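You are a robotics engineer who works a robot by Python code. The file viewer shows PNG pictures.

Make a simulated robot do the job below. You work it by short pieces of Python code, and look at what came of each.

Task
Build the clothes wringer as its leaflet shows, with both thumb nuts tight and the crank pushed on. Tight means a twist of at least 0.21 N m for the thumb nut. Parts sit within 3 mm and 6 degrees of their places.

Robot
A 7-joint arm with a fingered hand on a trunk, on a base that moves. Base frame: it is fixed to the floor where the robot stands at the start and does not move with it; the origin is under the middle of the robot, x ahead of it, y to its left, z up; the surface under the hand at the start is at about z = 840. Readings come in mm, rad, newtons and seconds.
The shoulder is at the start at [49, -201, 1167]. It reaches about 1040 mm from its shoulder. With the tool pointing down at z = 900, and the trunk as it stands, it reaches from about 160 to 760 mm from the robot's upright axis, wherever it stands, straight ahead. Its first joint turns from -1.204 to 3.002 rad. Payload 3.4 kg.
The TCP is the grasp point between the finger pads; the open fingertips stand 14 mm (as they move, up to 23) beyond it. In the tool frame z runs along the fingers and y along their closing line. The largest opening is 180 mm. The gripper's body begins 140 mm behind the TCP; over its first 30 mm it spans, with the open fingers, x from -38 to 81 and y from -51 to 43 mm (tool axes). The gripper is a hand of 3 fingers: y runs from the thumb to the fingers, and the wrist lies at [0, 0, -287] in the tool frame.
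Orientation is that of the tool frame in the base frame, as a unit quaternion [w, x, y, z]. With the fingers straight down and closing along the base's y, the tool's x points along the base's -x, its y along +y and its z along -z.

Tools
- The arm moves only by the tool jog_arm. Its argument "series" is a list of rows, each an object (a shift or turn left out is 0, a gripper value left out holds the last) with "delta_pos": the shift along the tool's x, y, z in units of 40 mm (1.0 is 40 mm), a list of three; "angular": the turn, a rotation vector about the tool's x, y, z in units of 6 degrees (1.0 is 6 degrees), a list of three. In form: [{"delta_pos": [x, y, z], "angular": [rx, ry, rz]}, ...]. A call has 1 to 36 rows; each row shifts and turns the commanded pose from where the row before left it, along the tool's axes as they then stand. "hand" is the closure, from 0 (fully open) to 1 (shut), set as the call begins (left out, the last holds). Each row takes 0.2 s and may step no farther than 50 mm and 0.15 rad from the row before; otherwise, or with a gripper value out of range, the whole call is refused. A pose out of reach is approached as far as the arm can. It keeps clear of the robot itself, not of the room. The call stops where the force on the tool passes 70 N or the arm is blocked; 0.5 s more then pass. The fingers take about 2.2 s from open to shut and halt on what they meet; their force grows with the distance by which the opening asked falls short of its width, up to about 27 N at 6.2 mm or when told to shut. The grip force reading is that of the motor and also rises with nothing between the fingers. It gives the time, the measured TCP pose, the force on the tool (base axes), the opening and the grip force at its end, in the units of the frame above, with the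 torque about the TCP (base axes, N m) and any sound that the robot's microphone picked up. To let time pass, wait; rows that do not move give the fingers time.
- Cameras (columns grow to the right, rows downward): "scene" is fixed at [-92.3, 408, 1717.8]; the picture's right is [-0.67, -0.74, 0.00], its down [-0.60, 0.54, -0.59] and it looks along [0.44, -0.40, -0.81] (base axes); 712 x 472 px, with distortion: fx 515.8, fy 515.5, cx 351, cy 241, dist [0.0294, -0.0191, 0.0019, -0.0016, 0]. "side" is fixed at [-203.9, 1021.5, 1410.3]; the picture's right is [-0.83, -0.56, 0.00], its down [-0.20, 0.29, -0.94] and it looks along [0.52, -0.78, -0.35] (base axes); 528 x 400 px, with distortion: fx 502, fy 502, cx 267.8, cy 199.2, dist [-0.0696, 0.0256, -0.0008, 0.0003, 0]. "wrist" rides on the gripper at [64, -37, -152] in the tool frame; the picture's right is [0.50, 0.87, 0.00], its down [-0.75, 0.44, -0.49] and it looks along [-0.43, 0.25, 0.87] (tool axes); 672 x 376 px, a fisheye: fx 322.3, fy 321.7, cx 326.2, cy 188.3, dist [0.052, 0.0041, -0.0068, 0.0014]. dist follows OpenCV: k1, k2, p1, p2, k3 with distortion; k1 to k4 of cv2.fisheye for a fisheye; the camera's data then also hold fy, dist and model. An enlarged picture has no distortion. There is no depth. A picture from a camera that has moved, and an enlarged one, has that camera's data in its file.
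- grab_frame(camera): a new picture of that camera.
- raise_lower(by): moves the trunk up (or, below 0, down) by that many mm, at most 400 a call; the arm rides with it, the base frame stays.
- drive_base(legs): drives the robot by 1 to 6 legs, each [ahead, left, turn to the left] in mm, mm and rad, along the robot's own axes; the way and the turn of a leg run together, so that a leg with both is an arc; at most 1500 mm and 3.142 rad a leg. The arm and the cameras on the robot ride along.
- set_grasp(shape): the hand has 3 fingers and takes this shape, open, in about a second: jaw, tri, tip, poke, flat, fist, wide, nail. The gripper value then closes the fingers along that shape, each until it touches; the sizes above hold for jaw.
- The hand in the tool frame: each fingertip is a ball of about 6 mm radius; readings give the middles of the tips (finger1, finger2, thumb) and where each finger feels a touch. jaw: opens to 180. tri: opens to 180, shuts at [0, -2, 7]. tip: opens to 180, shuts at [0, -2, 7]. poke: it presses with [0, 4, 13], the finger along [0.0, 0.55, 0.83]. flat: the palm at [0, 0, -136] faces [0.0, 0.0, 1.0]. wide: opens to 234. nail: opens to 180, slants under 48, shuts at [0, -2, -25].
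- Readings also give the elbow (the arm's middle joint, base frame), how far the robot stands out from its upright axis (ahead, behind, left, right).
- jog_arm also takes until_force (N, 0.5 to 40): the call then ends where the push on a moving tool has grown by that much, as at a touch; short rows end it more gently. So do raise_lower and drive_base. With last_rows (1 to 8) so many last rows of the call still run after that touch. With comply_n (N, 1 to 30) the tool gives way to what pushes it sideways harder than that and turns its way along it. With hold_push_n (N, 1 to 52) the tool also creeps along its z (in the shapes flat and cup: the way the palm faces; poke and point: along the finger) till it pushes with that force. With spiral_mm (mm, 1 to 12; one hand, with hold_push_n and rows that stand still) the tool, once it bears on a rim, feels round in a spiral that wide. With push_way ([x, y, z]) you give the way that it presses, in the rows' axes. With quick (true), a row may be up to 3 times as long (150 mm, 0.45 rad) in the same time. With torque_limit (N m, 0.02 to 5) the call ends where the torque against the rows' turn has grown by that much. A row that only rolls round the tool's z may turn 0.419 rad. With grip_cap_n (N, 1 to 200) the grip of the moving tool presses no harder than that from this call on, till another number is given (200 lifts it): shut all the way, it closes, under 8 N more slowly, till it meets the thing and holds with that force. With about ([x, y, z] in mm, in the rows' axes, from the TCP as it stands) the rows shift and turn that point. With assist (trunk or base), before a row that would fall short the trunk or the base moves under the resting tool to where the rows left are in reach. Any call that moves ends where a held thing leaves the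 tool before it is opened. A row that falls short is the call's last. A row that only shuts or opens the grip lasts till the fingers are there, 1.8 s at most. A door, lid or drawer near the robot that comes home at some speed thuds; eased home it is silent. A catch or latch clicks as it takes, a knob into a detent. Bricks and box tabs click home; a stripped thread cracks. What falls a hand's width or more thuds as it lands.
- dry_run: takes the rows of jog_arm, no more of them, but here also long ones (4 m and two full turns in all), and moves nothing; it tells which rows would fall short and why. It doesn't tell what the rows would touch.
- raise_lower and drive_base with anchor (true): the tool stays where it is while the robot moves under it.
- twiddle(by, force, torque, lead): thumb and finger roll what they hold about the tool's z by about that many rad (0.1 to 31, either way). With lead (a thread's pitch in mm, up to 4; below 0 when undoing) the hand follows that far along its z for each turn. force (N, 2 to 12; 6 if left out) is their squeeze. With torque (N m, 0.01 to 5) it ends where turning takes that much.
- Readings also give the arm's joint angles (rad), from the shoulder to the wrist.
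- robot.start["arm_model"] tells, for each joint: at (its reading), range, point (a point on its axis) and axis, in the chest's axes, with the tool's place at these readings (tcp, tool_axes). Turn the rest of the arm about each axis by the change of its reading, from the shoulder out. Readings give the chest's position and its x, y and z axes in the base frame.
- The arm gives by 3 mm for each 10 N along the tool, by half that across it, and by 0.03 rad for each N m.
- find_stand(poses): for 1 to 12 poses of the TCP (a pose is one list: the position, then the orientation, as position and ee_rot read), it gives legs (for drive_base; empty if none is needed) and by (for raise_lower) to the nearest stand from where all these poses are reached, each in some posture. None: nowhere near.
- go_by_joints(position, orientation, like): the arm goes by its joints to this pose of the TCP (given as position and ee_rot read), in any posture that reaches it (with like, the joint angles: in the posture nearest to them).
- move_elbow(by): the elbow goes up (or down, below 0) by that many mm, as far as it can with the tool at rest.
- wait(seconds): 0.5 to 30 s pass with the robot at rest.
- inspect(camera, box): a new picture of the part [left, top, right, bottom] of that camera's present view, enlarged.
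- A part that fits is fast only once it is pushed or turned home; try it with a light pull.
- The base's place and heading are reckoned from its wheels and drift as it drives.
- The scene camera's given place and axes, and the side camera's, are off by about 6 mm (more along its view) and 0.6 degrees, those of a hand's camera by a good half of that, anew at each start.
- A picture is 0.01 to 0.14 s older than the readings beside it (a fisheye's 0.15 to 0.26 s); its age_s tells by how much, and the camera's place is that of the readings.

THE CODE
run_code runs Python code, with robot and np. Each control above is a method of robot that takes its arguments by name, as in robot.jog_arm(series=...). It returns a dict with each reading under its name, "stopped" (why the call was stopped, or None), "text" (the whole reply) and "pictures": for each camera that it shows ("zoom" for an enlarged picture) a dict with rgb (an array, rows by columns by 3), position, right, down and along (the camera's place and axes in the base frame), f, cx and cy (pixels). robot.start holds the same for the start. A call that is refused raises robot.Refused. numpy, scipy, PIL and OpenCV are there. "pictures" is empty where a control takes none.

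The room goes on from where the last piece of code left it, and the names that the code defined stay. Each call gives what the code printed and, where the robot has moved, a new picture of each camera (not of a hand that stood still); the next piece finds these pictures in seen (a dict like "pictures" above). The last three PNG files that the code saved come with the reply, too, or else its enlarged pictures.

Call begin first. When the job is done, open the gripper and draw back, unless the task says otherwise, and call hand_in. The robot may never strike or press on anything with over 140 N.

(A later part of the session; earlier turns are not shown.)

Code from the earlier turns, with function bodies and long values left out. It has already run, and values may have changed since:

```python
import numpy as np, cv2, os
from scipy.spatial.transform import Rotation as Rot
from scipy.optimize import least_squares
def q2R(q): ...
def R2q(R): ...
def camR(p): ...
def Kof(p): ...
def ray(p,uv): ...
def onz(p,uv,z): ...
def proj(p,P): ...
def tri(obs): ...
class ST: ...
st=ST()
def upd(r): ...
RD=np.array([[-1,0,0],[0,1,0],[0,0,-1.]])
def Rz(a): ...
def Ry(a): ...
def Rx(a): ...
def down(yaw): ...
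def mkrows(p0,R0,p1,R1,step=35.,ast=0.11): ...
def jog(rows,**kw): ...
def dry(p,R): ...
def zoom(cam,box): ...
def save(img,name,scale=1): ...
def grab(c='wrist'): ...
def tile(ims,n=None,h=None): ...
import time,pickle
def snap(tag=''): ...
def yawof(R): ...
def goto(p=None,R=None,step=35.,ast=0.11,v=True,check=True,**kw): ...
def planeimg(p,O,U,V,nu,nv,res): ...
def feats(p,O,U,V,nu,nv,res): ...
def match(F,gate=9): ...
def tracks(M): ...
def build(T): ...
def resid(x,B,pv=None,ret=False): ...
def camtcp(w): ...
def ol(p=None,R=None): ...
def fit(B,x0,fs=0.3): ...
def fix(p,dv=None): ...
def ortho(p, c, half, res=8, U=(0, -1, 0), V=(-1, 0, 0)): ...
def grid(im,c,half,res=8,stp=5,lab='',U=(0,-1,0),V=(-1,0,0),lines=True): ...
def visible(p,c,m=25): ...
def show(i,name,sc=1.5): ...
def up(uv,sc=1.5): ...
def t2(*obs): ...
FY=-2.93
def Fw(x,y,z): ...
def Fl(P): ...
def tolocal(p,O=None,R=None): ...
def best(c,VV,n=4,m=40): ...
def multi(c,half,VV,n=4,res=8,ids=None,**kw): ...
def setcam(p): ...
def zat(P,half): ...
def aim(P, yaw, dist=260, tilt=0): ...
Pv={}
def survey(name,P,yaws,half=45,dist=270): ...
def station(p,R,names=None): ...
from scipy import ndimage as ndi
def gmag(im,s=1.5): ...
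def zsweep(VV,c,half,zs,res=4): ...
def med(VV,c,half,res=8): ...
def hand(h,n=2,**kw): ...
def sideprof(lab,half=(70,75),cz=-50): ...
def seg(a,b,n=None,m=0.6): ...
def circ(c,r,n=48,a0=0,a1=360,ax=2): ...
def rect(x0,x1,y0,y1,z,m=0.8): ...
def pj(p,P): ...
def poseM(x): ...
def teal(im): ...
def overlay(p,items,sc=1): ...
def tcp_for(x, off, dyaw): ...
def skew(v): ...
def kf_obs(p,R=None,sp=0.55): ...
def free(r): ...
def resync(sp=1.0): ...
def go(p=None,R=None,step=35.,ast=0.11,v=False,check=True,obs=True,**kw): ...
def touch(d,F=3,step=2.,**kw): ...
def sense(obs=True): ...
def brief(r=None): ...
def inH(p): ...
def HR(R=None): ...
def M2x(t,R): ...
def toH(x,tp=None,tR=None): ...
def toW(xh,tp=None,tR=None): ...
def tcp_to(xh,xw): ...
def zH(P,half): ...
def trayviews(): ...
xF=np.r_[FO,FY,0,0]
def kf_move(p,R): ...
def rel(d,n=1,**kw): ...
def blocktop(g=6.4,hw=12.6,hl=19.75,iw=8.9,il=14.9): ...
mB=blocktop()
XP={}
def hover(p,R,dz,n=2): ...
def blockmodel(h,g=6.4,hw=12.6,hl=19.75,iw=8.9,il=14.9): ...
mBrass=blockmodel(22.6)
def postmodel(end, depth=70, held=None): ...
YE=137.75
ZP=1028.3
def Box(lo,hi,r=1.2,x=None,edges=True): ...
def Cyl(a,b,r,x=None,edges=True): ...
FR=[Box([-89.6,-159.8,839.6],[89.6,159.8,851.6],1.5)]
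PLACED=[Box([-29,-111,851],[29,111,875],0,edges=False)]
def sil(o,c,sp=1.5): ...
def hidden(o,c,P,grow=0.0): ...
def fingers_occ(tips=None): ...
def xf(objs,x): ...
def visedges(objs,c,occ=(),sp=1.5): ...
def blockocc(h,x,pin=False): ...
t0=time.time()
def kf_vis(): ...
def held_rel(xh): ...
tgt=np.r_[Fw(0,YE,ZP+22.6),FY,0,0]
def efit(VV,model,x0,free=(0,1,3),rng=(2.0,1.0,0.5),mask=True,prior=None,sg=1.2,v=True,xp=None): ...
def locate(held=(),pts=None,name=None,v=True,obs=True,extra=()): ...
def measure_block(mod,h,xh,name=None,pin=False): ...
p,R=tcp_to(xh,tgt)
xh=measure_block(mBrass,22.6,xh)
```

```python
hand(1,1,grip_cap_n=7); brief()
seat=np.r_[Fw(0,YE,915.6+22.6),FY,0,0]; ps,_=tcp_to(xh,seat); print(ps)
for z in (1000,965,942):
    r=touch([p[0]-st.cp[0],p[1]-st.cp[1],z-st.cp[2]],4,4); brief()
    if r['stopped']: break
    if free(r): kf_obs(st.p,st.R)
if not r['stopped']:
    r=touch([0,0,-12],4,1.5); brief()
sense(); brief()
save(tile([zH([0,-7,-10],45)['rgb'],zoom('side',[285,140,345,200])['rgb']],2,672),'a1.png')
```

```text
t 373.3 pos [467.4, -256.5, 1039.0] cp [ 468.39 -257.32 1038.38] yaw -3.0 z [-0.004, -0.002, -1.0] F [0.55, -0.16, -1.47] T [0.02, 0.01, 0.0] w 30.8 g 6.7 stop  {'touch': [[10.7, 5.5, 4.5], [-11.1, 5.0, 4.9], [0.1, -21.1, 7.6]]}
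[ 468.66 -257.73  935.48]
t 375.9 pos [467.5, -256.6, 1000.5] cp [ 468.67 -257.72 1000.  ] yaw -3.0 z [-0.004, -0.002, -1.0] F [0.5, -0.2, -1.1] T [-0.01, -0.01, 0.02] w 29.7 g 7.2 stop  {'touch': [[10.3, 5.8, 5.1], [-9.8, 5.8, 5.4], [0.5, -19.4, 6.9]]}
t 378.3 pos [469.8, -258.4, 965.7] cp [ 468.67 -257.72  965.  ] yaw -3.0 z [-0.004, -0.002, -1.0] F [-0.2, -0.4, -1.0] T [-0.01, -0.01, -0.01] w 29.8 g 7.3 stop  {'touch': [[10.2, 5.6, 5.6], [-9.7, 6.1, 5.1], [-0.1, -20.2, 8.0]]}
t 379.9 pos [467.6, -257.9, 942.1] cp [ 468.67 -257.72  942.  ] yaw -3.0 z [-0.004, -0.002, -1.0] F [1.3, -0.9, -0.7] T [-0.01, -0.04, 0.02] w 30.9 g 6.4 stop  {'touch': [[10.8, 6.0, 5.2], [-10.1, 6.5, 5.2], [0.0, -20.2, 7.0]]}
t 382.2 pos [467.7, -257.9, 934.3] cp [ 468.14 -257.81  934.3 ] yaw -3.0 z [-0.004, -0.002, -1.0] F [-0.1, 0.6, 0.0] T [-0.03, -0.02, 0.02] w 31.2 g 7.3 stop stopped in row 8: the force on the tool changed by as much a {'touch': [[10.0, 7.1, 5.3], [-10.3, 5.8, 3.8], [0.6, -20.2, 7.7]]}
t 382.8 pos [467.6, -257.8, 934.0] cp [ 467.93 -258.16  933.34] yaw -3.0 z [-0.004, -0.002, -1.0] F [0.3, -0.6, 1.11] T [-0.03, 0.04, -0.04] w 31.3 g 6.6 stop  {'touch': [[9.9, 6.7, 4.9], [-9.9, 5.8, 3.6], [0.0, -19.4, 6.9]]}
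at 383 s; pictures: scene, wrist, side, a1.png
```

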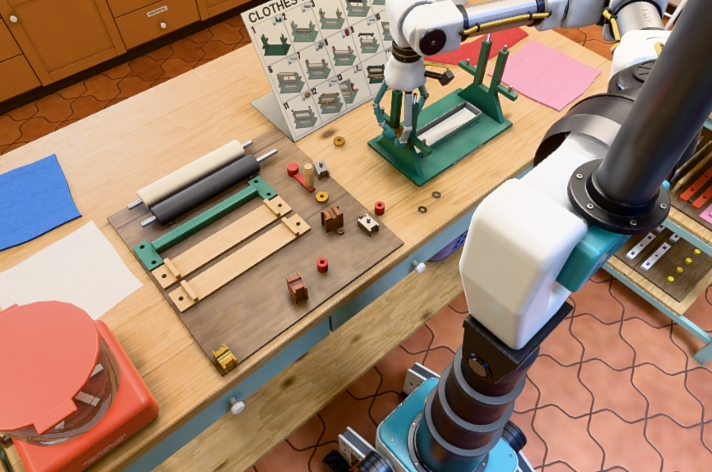

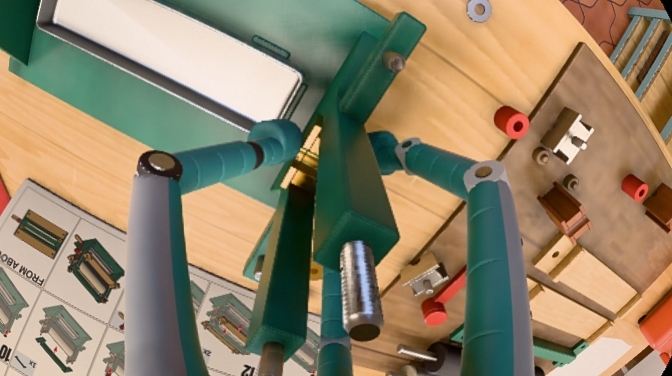

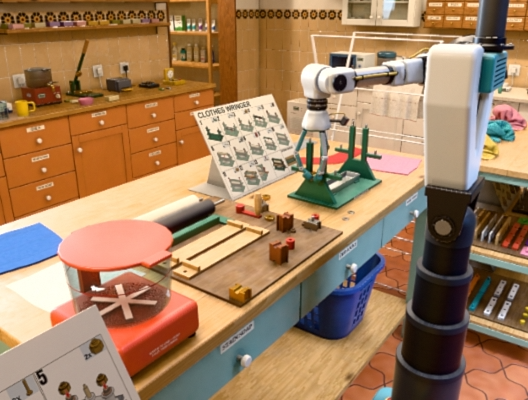

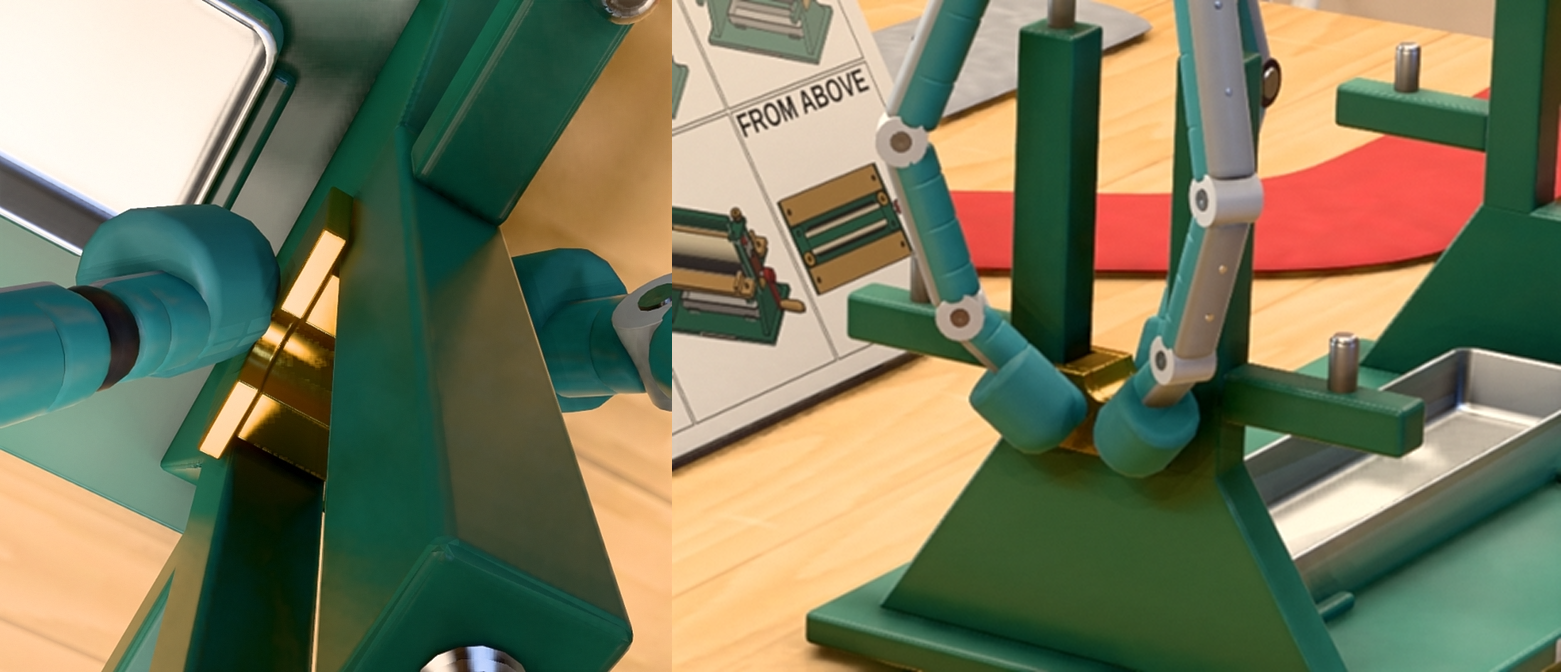

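```python
def openw(w,n=4): return hand(1-w/180,n)
openw(50); st.load=np.zeros(3); brief()
r=touch([0,0,30],5,5); brief(); go([st.cp[0],st.cp[1],1100],step=20)
def pick_block(name,mod,h,dyaw=0,yoff=-8,depth=11,w=56,grip=6,via=None):
    x=XP[name].copy(); openw(w)
    p,R=tcp_for(x,[0,yoff,7-depth],dyaw)
    go([p[0],p[1],max(st.cp[2],p[2]+90)],R); go(p+[0,0,depth+22],R); sense()
    x=efit([zat(x[:3],34)],mod,x,rng=(1.5,0.8,0.4)); 
    if dyaw: x[3]+=dyaw
    p,R=tcp_for(x,[0,yoff,7-depth],0); p[:2]+=(st.cp-st.fp)[:2]
    go(p+[0,0,depth+10],R,obs=False); r=touch(p-st.cp,3,3); assert not r['stopped'],r['text']
    sense(); xh=toH(x); xh=efit([inH(zH([0,-7,xh[2]-h/2+3],36))],mod,xh,free=(0,1,2,3),rng=(1.2,0.6,0.3),prior=[2,2,.4,2])
    hand(1-38/180,3,grip_cap_n=grip); hand(1,8,grip_cap_n=grip); sense(); brief()
    xh[1]=np.mean([st.r['fingertips'][0][1],st.r['fingertips'][1][1]])/2+st.r['fingertips'][2][1]/2-0.3
    z=inH(zH([0,-7,xh[2]-h/2+3],36)); xh=efit([z],mod,xh,rng=(2,1,0.4))
    go(st.cp+[0,0,8],step=4); go(st.cp+[0,0,50],step=20); sense(); st.load=np.array([0,0,st.r['mean force'][2]]); brief()
    z=inH(zH([0,-7,xh[2]-h/2+3],36)); xh=efit([z],mod,xh,free=range(6),rng=(1,0.5,0.3),prior=[1,1,.15,2,1,1])
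    save(overlay(z,[(mod,xh)]),'a1.png'); return xh
go([430,0,1100]); xh=pick_block('brass2',mBrass,22.6)
```

```text
t 384.6 pos [467.4, -257.6, 933.8] cp [ 467.93 -258.16  933.34] yaw -3.0 z [-0.004, -0.002, -1.0] F [0.16, 0.01, 0.35] T [0.0, 0.02, 0.02] w 48.9 g 0.0 stop  {}
t 386.4 pos [468.2, -258.0, 961.8] cp [ 467.93 -258.16  963.34] yaw -3.0 z [-0.004, -0.002, -1.0] F [1.0, 0.5, 0.3] T [0.02, -0.02, -0.01] w 48.9 g 0.1 stop  {}
fit [329.98 313.84 870.66  -1.88   0.     0.  ] n 252 med 0.06 in 0.99
fit [-1.45 -9.44  2.72  0.11  0.05  0.21] n 252 med 0.08 in 1.00
t 404.0 pos [331.5, 322.8, 867.6] cp [330.89 322.07 867.62] yaw -1.9 z [0.004, -0.0, -1.0] F [0.4, 0.17, 0.63] T [0.01, 0.02, 0.01] w 29.0 g 3.0 stop  {'touch': [[14.6, 7.7, 7.4], None, [1.7, -15.1, 6.1]]}
fit [-0.41 -5.37  2.72  1.07  0.05  0.21] n 79 med 0.18 in 0.63
t 406.6 pos [332.1, 323.5, 925.8] cp [331.04 323.17 925.68] yaw -1.9 z [0.004, -0.0, -1.0] F [0.21, 0.02, -1.83] T [0.01, 0.01, 0.02] w 27.9 g 5.7 stop  {'touch': [[14.4, 7.1, 8.1], [-6.5, 3.9, 5.5], [1.2, -14.8, 6.8]]}
fit [-0.49 -5.02  2.73  3.81 -0.54  0.22] n 74 med 0.17 in 0.66
at 407 s; pictures: scene, wrist, side, a1.png
```

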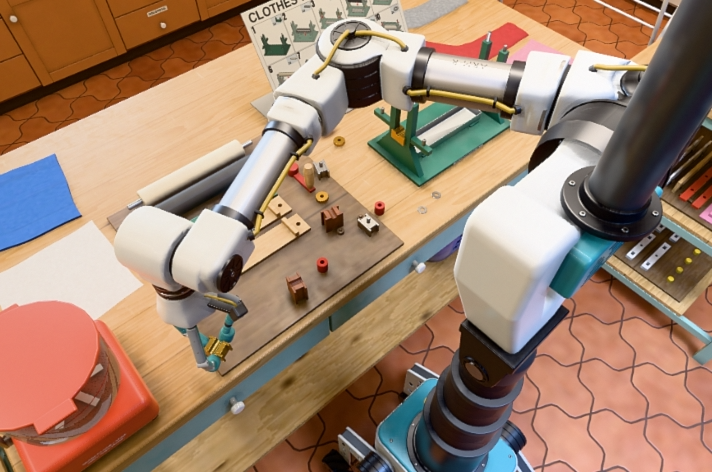

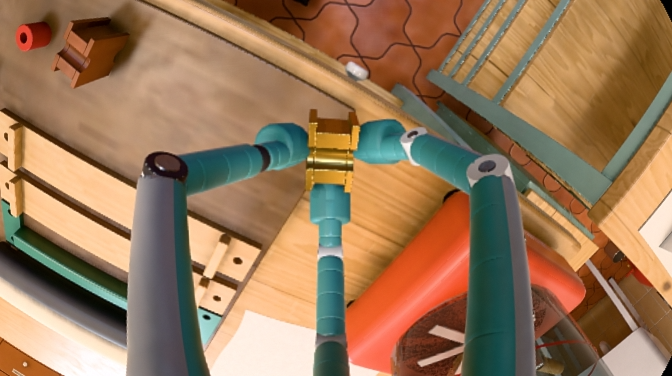

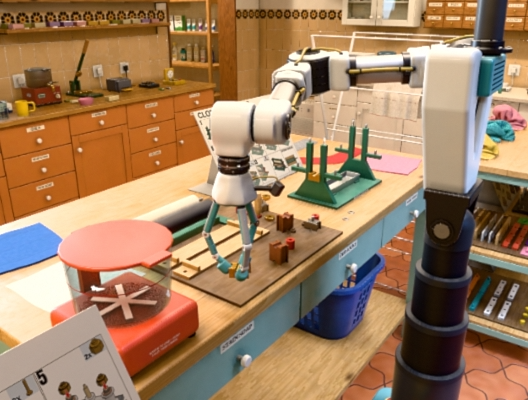

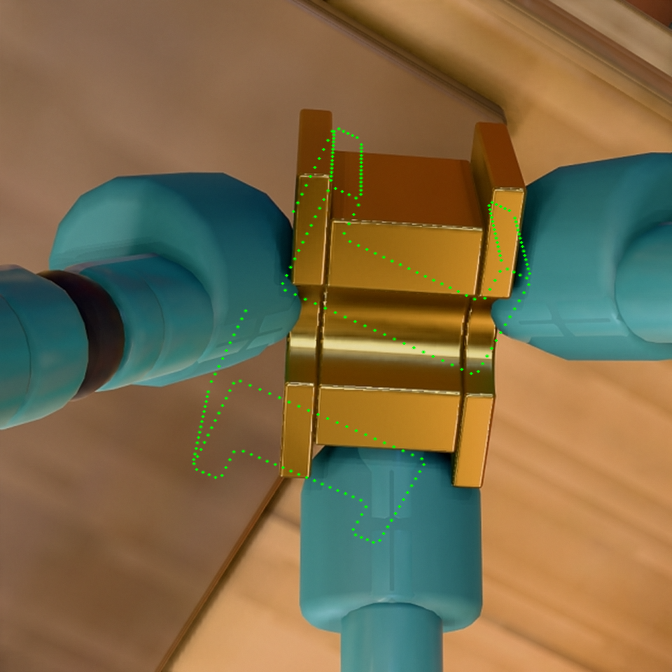

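```python
z=inH(zH([0,-3,-6],36))
def corners_init(z,uvs,zh):
    P=np.array([onz(z,uv,zh) for uv in uvs]); return P
P=corners_init(z,[(300,175),(524,190),(282,476),(481,486)],2.7); print(P)
c=P.mean(0); d=(P[2]+P[3]-P[0]-P[1]); yaw=np.degrees(np.arctan2(d[1],d[0])); print(c,yaw)
xh=efit([z],mBrass,np.r_[c,yaw,0,0],free=range(6),rng=(1.5,0.8,0.4),prior=[2,2,.3,3,4,4])
p,R=tcp_to(xh,[415,250,870.2,0,0,0]); print(p,yawof(R),R[:,2])
go([p[0],p[1],926],R,step=20); go(p+[0,0,8],R,step=15)
r=touch([0,0,-14],2.5,1); brief()
openw(56); st.load=np.zeros(3); go(st.cp+[0,0,35],step=10); sense()
zz=zat([415,250,865],36)
XP['brass2']=efit([zz],mBrass,[415,250,870.2,0,0,0],rng=(3,1.5,0.8,0.4))
save(overlay(zz,[(mBrass,XP['brass2'])]),'a1.png')
```

```text
[[-18.99 -18.54   2.7 ]
 [-29.76   3.53   2.7 ]
 [ 15.2   -2.01   2.7 ]
 [  4.27  19.73   2.7 ]]
[-7.32  0.68  2.7 ] 25.6239347641182
fit [-8.36  0.11  2.47 25.33 -1.01  4.03] n 139 med 0.08 in 0.89
[422.67 246.36 868.2 ] -25.21946352022091 [ 0.07  0.02 -1.  ]
t 412.8 pos [422.1, 247.8, 868.6] cp [422.85 246.08 868.6 ] yaw -25.0 z [0.061, 0.017, -0.998] F [0.6, -0.4, 0.0] T [0.01, 0.0, -0.01] w 27.8 g 6.3 stop stopped in row 10: the force on the tool changed by as much  {'touch': [[14.9, 6.5, 6.9], [-6.0, 6.0, 4.7], [1.7, -14.8, 6.0]]}
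fit [416.81 250.87 870.2   -0.58   0.     0.  ] n 137 med 0.09 in 0.87
at 417 s; pictures: scene, wrist, side, a1.png
```

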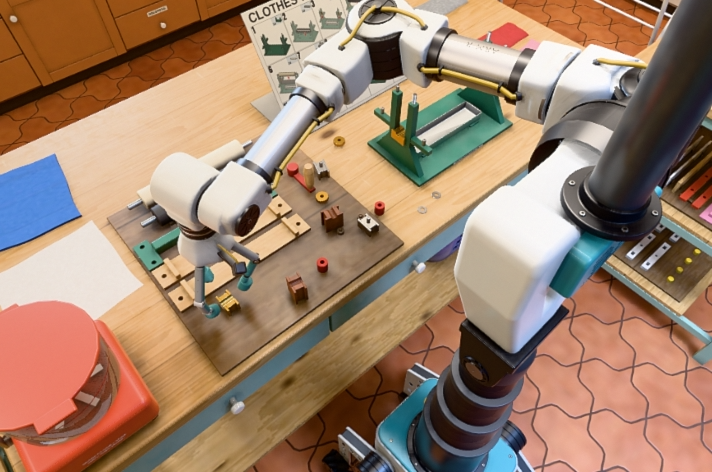

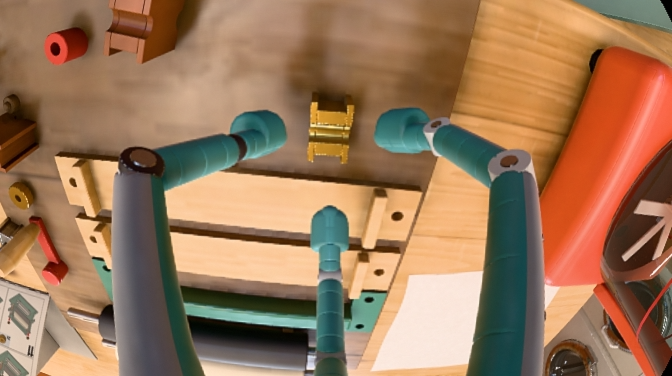

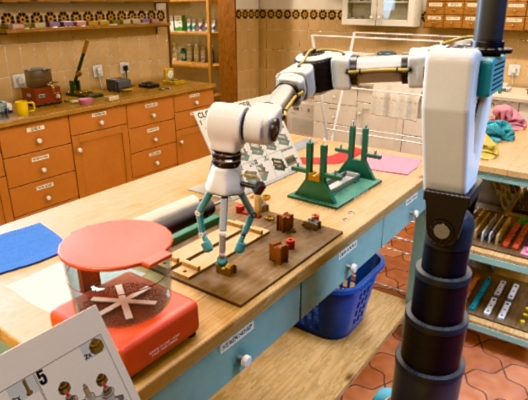

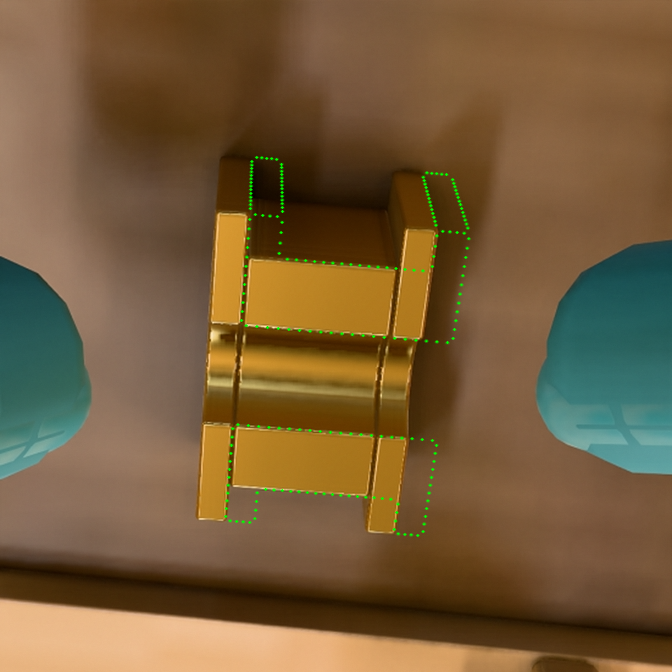

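```python
def escore(VV,model,x,tol=0.3):
    t,R=poseM(x); s_=0;n=0
    for p in VV:
        mo=model(p,x) if callable(model) else model
        f=p['rgb'].astype(np.float32); g=np.sqrt(sum(ndi.gaussian_gradient_magnitude(f[...,k],1.2)**2 for k in range(3)))
        u=pj(p,mo[:,:3]@R.T+t); s_+=np.minimum(ndi.map_coordinates(g,[u[:,1],u[:,0]],order=1),12).sum(); n+=len(u)
    return s_/n
def mfit(VV,model,x0,ds=((0,0,0),(0,2.5,0),(0,-2.5,0),(2,0,0),(-2,0,0)),**kw):
    L=[]
    for d in ds:
        x=np.array(x0,float); x[:2]+=(Rz(x[3])@np.array([d[0],d[1],0]))[:2]; x[3]+=d[2]
        x=efit(VV,model,x,v=False,xp=x0,**kw); L.append((escore(VV,model,x),st.q,x))
    b=max(L,key=lambda a:a[0]); print('mfit',b[2],'score %.1f in %.2f'%b[:2]); st.q=b[1]; return b[2]
XP['brass2']=mfit([zz],mBrass,XP['brass2'],rng=(1.5,0.8,0.4))
def approach_block(name,mod,h,dyaw=0,yoff=-7.5,depth=11,w=54):
    x=XP[name].copy(); x[3]+=dyaw; openw(w)
    p,R=tcp_for(x,[0,yoff,7-depth],0)
    go([p[0],p[1],max(st.cp[2],p[2]+depth+22)],R); go(p+[0,0,depth+18],R); sense()
    x=mfit([zat(x[:3],36)],mod,x,rng=(1.5,0.8,0.4))
    p,R=tcp_for(x,[0,yoff,7-depth],0); p[:2]+=(st.cp-st.fp)[:2]
    go(p+[0,0,depth+10],R,obs=False); r=touch(p-st.cp,3,3); assert not r['stopped'],r['text']
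    xh=np.array([0,yoff,depth-7,0,0,0.])
    for it in range(4):
        sense(obs=False); z=inH(zH([0,-7,xh[2]-h/2+3],36)); xh[2]=toH(x)[2] if it==0 else xh[2]
        xh=mfit([z],mod,xh,free=(0,1,2,3),rng=(1.2,0.6,0.3),prior=[3,3,.3,3])
        e=np.array([xh[0],xh[1]-yoff,0])
        if abs(e[0])<0.3 and abs(e[1])<0.8 and abs(xh[3])<1: break
        go(st.cp+HR()@e,Rz(xh[3])@st.cR,obs=False); xh[:2]=[0,yoff]; xh[3]=0
    return xh
def close_block(mod,h,xh,grip=6):
    hand(1-42/180,2,grip_cap_n=grip); hand(1-36/180,3,grip_cap_n=grip); print(st.r['fingertips'],st.r.get('touch'))
    hand(1,8,grip_cap_n=grip); sense(obs=False); brief()
    z=inH(zH([0,-7,xh[2]-h/2+3],36)); xh=mfit([z],mod,xh,free=(0,1,3,4),rng=(1.5,0.8,0.4),prior=[3,3,4,2])
    save(overlay(z,[(mod,xh)]),'a1.png'); return xh
def lift_block(mod,h,xh):
    go(st.cp+[0,0,8],step=4); go(st.cp+[0,0,50],step=20); sense(); st.load=np.array([0,0,st.r['mean force'][2]]); brief()
    z=inH(zH([0,-7,xh[2]-h/2+3],36)); xh=efit([z],mod,xh,free=range(6),rng=(1,0.5,0.3),prior=[1,1,.15,2,1,1])
    save(overlay(z,[(mod,xh)]),'a1.png'); return xh
xh=approach_block('brass2',mBrass,22.6); xh=close_block(mBrass,22.6,xh)
```

```text
mfit [416.77 247.23 870.2   -0.39   0.     0.  ] score 10.3 in 0.92
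mfit [416.48 247.55 870.2   -0.39   0.     0.  ] score 9.5 in 0.96
mfit [ 0.45 -7.81  4.51 -0.07  0.    0.  ] score 10.4 in 0.99
mfit [-0.4  -7.5   4.51 -0.08  0.    0.  ] score 10.3 in 0.99
mfit [-0.45 -7.63  4.49 -0.1   0.    0.  ] score 10.2 in 0.98
mfit [ 0.79 -7.85  4.45  0.4   0.    0.  ] score 10.4 in 0.99
[[19.3, 12.2, 7.6], [-18.9, 11.6, 7.6], [-0.3, -24.5, 6.4]] [[18.4, 5.8, 6.9], [-19.0, 6.0, 7.0], [0.6, -18.6, 6.6]]
t 431.6 pos [416.2, 255.0, 865.7] cp [416.79 254.38 866.2 ] yaw -0.3 z [-0.004, -0.002, -1.0] F [0.36, 0.43, 0.56] T [-0.01, 0.01, -0.01] w 33.1 g 6.0 stop  {'touch': [[15.6, 6.4, 6.2], [-15.9, 6.2, 7.2], [-0.4, -20.3, 7.3]]}
mfit [-0.29 -6.71  4.45 -0.09 -0.01  0.  ] score 9.7 in 0.94
at 432 s; pictures: scene, wrist, side, a1.png
```

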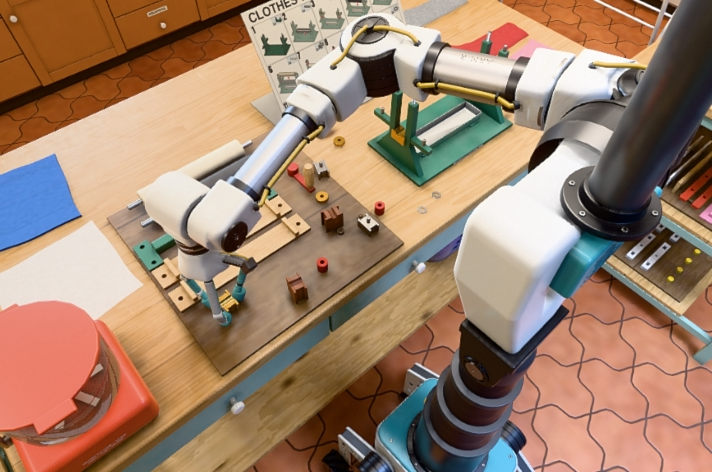

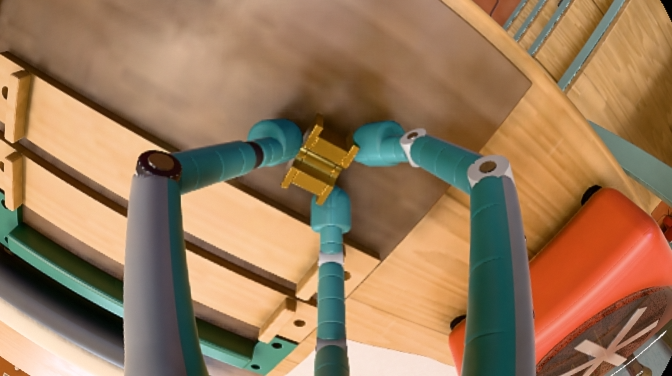

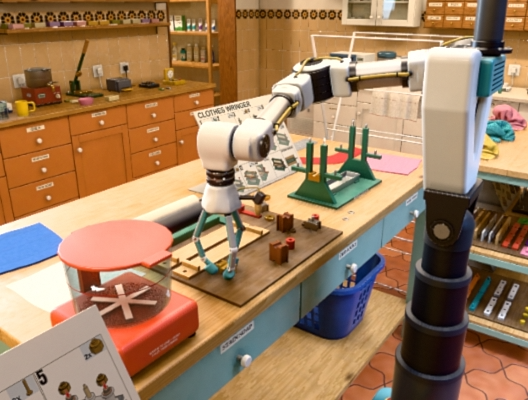

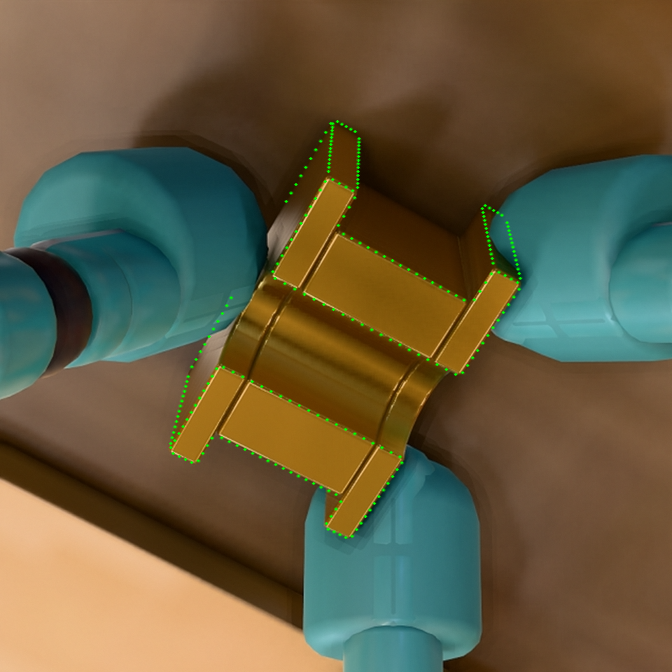

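```python
xh=lift_block(mBrass,22.6,xh)
def align_block(e,mod,h,xh,pin=False,yaw=0):
    tgt=np.r_[Fw(0,e*YE,ZP+h),FY+yaw,0,0]; p,R=tcp_to(xh,tgt); zt=p[2]+55
    go([st.cp[0],st.cp[1],zt]); go([p[0],p[1],zt],R); go(p+[0,0,32],R); go(p+[0,0,27],R)
    xh=measure_block(mod,h,xh,pin=pin); p,R=tcp_to(xh,tgt)
    go(p+[0,0,25],R,obs=False); r=touch([0,0,-19],2.5,3); assert not r['stopped'],r['text']
    for it in range(4):
        xh=measure_block(mod,h,xh,'a1.png',pin=pin); t,Rr=poseM(toW(xh)); b=Fl(t+Rr@[0,0,-h])-[0,e*YE,ZP]
        if abs(b[0])<0.3 and abs(b[1])<0.5: break
        rel(Rz(FY)@np.array([-b[0]*0.8,-b[1]*0.8,-0.7 if b[2]>3.5 else 0]))
    return xh
xh=align_block(-1,mBrass,22.6,xh); brief()
```

```text
t 434.2 pos [416.8, 254.1, 924.8] cp [416.56 254.52 924.26] yaw -0.3 z [-0.006, -0.002, -1.0] F [-0.06, 0.44, -1.35] T [0.01, 0.03, 0.01] w 32.6 g 6.3 stop  {'touch': [[16.0, 6.0, 5.7], [-17.7, 4.1, 6.8], [1.0, -20.1, 6.7]]}
fit [-0.28 -7.1   4.4  -0.51  0.12 -0.22] n 205 med 0.09 in 0.94
fit [-0.36 -7.25  4.38  0.19  0.03 -0.08] n 230 med 0.14 in 0.79
fit [-0.78 -0.94  0.16 -0.05 -0.05 -0.02] n 1025 med 0.23 in 0.56
rel [   1.   -136.87 1076.72    0.96   -0.06   -0.05] bottom [   1.02 -136.89 1054.12]
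fit [-0.37 -7.25  4.36  0.16  0.02  0.04] n 230 med 0.14 in 0.81
fit [-0.31 -0.55  0.33 -0.08  0.04 -0.08] n 1043 med 0.18 in 0.64
rel [  -0.01 -138.01 1055.58   -0.05   -0.08    0.07] bottom [  -0.03 -138.04 1032.98]
t 446.6 pos [454.4, -533.5, 1051.6] cp [ 455.3  -533.33 1051.79] yaw -3.2 z [0.0, 0.0, -1.0] F [-0.25, -0.26, -1.31] T [0.0, 0.04, 0.03] w 33.2 g 5.6 stop  {'touch': [[16.3, 4.9, 6.5], [-16.7, 5.8, 6.9], [0.1, -19.7, 6.9]]}
at 447 s; pictures: scene, wrist, side, a1.png
```

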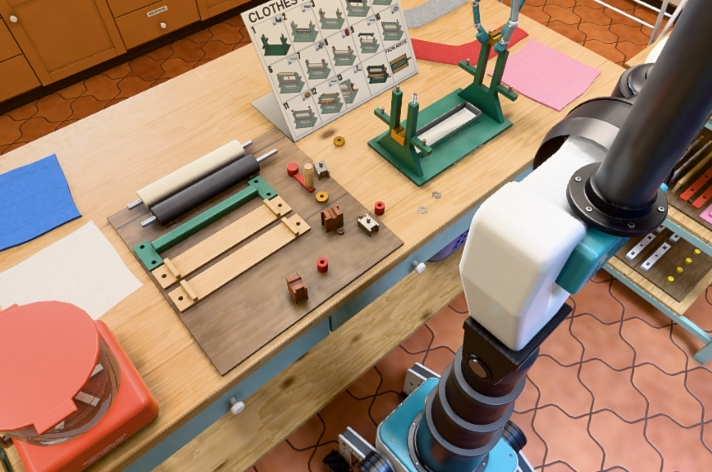

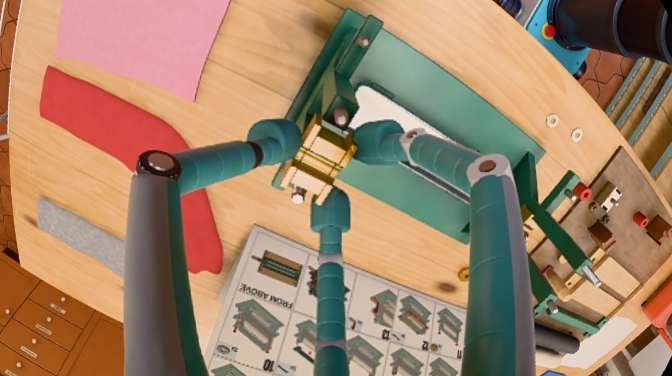

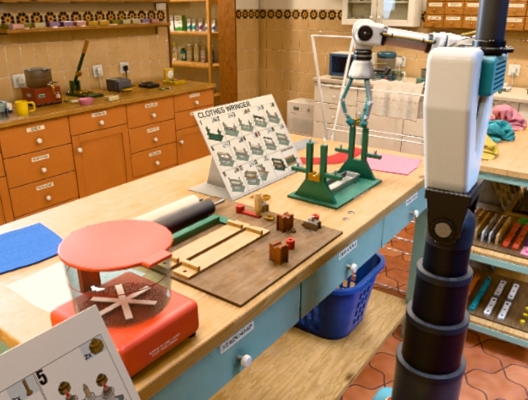

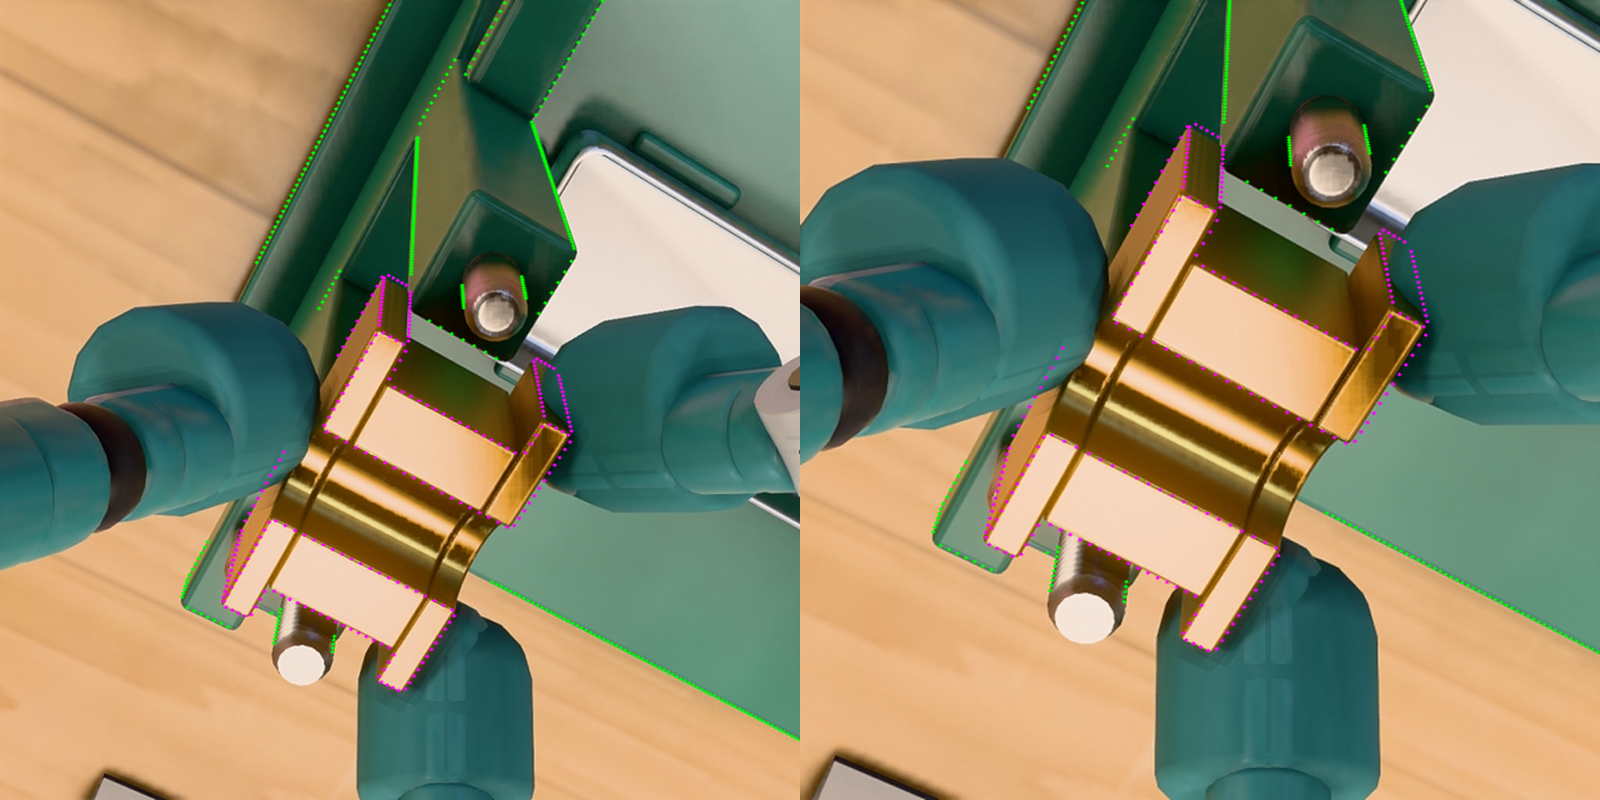

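```python
def insert_block(e,h,xh,zbot,F=4):
    r=touch([0,0,-13],2.5,1); brief()
    if r['stopped']: return False
    ps,_=tcp_to(xh,np.r_[Fw(0,e*YE,zbot+h),FY,0,0]); print('seat tcp',ps)
    while st.cp[2]>ps[2]+5.5:
        z=max(ps[2]+5,st.cp[2]-35); r=touch([np.clip(ps[0]-st.cp[0],-.5,.5),np.clip(ps[1]-st.cp[1],-.5,.5),z-st.cp[2]],F,4); brief()
        if r['stopped']: return False
        if free(r): kf_obs(st.p,st.R,1.0)
    r=touch([0,0,-10],F,1.5); sense(); brief(); print('height vs seat',st.fp[2]-ps[2]); return True
rel([0.2,0,0])
ok=insert_block(-1,22.6,xh,915.6)
save(tile([zH([0,-7,-10],45)['rgb'],zoom('side',[330,125,390,185])['rgb'],zoom('scene',[455,45,525,115])['rgb']],3,600),'a1.png')
```

```text
t 449.8 pos [455.0, -533.5, 1040.1] cp [ 455.5  -533.33 1038.79] yaw -3.3 z [0.0, 0.0, -1.0] F [-0.2, 0.3, -1.5] T [0.03, 0.04, 0.02] w 33.2 g 6.0 stop  {'touch': [[17.3, 5.3, 6.6], [-16.3, 6.4, 5.9], [0.3, -19.7, 7.1]]}
seat tcp [ 455.31 -533.05  933.84]
t 452.0 pos [455.5, -533.2, 1005.0] cp [ 455.31 -533.05 1003.79] yaw -3.3 z [-0.002, 0.0, -1.0] F [-0.6, 0.1, -0.6] T [0.0, 0.04, -0.01] w 33.2 g 5.8 stop  {'touch': [[16.4, 4.0, 5.6], [-17.3, 5.5, 5.9], [0.5, -19.6, 6.4]]}
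t 454.3 pos [454.4, -532.9, 968.8] cp [ 455.31 -533.05  969.15] yaw -3.2 z [-0.002, 0.0, -1.0] F [-0.2, 0.0, -1.7] T [0.04, -0.01, 0.01] w 33.3 g 6.2 stop  {'touch': [[17.5, 5.2, 5.9], [-16.4, 6.3, 5.4], [-0.6, -20.6, 6.2]]}
t 456.3 pos [455.0, -533.9, 938.8] cp [ 455.31 -533.05  938.84] yaw -3.3 z [-0.002, 0.0, -1.0] F [-0.7, 0.1, -1.4] T [0.01, 0.0, -0.01] w 33.3 g 6.3 stop  {'touch': [[16.7, 4.6, 5.9], [-17.3, 5.9, 5.7], [0.2, -20.2, 6.2]]}
t 458.9 pos [455.2, -534.3, 931.8] cp [ 454.34 -533.51  933.16] yaw -3.3 z [0.0, 0.0, -1.0] F [-0.34, 0.9, 0.18] T [0.02, 0.02, 0.0] w 33.7 g 6.3 stop  {'touch': [[17.2, 6.0, 5.9], [-17.0, 6.7, 6.5], [0.5, -20.7, 7.1]]}
height vs seat -1.212199418441287
at 459 s; pictures: scene, wrist, side
```

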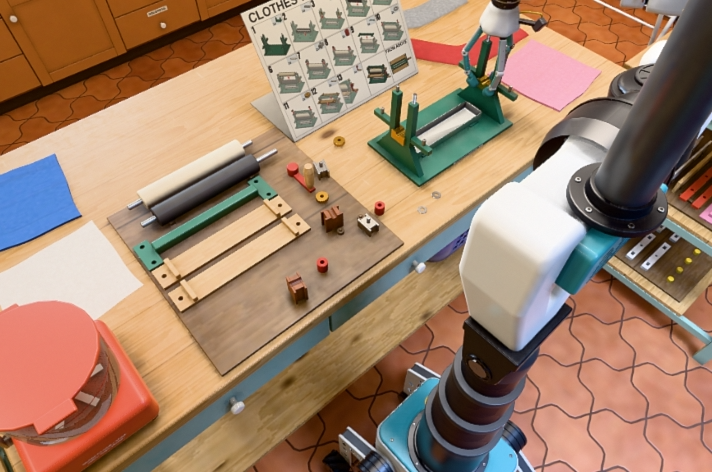

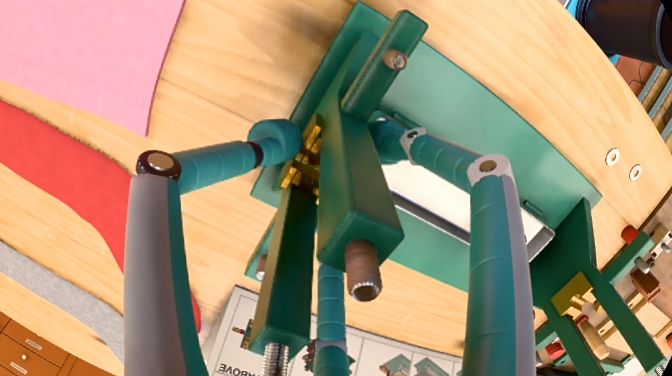

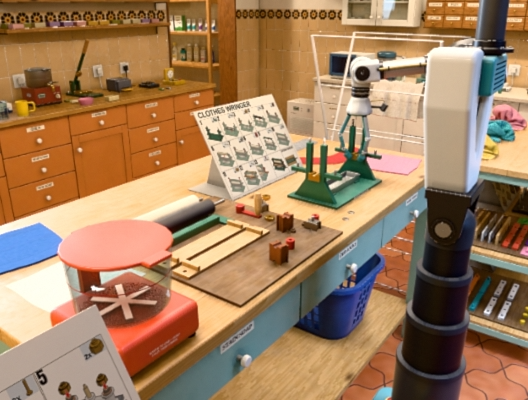

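```python
def release_up(w=50,z=1100):
    openw(w); st.load=np.zeros(3); r=touch([0,0,30],5,5); assert not r['stopped'],r['text']; go([st.cp[0],st.cp[1],z],step=20)
release_up(); openw(130,6)
BV={1:[],-1:[]}
for p_,y_ in (([455,-470,1085],-110),([465,-400,1085],-100),([465,-400,1085],-10),([470,-330,1085],70)):
    go(p_,down(y_)); sense()
    for e in(1,-1):
        P=Fw(0,e*YE,938); uv=proj(st.w,P)
        if 185<uv[0]<475 and 28<uv[1]<275: BV[e].append(zat(P,40))
ims=[]
for e in(1,-1):
    x=efit(BV[e],mB,np.r_[Fw(0,e*YE,938.2),FY,0,0],free=(0,1,2,3),rng=(1.2,0.6,0.3),mask=False); print(Fl(x[:3])); ims+=[overlay(q,[(mB,x)]) for q in BV[e]]
save(tile(ims,3,500),'b1.png')
ims=[]
for n,c in (('rolL',(708,285)),('rolR',(695,-5))):
    for q in Pv[n][:3]:
        cc=[c[0],c[1],871]; ims.append(grid(ortho(q,cc,(60,60),5),cc,(60,60),5,lab=n))
save(tile(ims,3),'b2.png')
```

```text
fit [ 467.49 -265.88  937.96   -2.2     0.      0.  ] n 254 med 0.14 in 0.70
[ -1.1  136.95 937.96]
fit [ 455.42 -541.85  934.54   -3.08    0.      0.  ] n 342 med 0.12 in 0.79
[   0.95 -139.28  934.54]
at 480 s; pictures: scene, wrist, side, b1.png, b2.png
```

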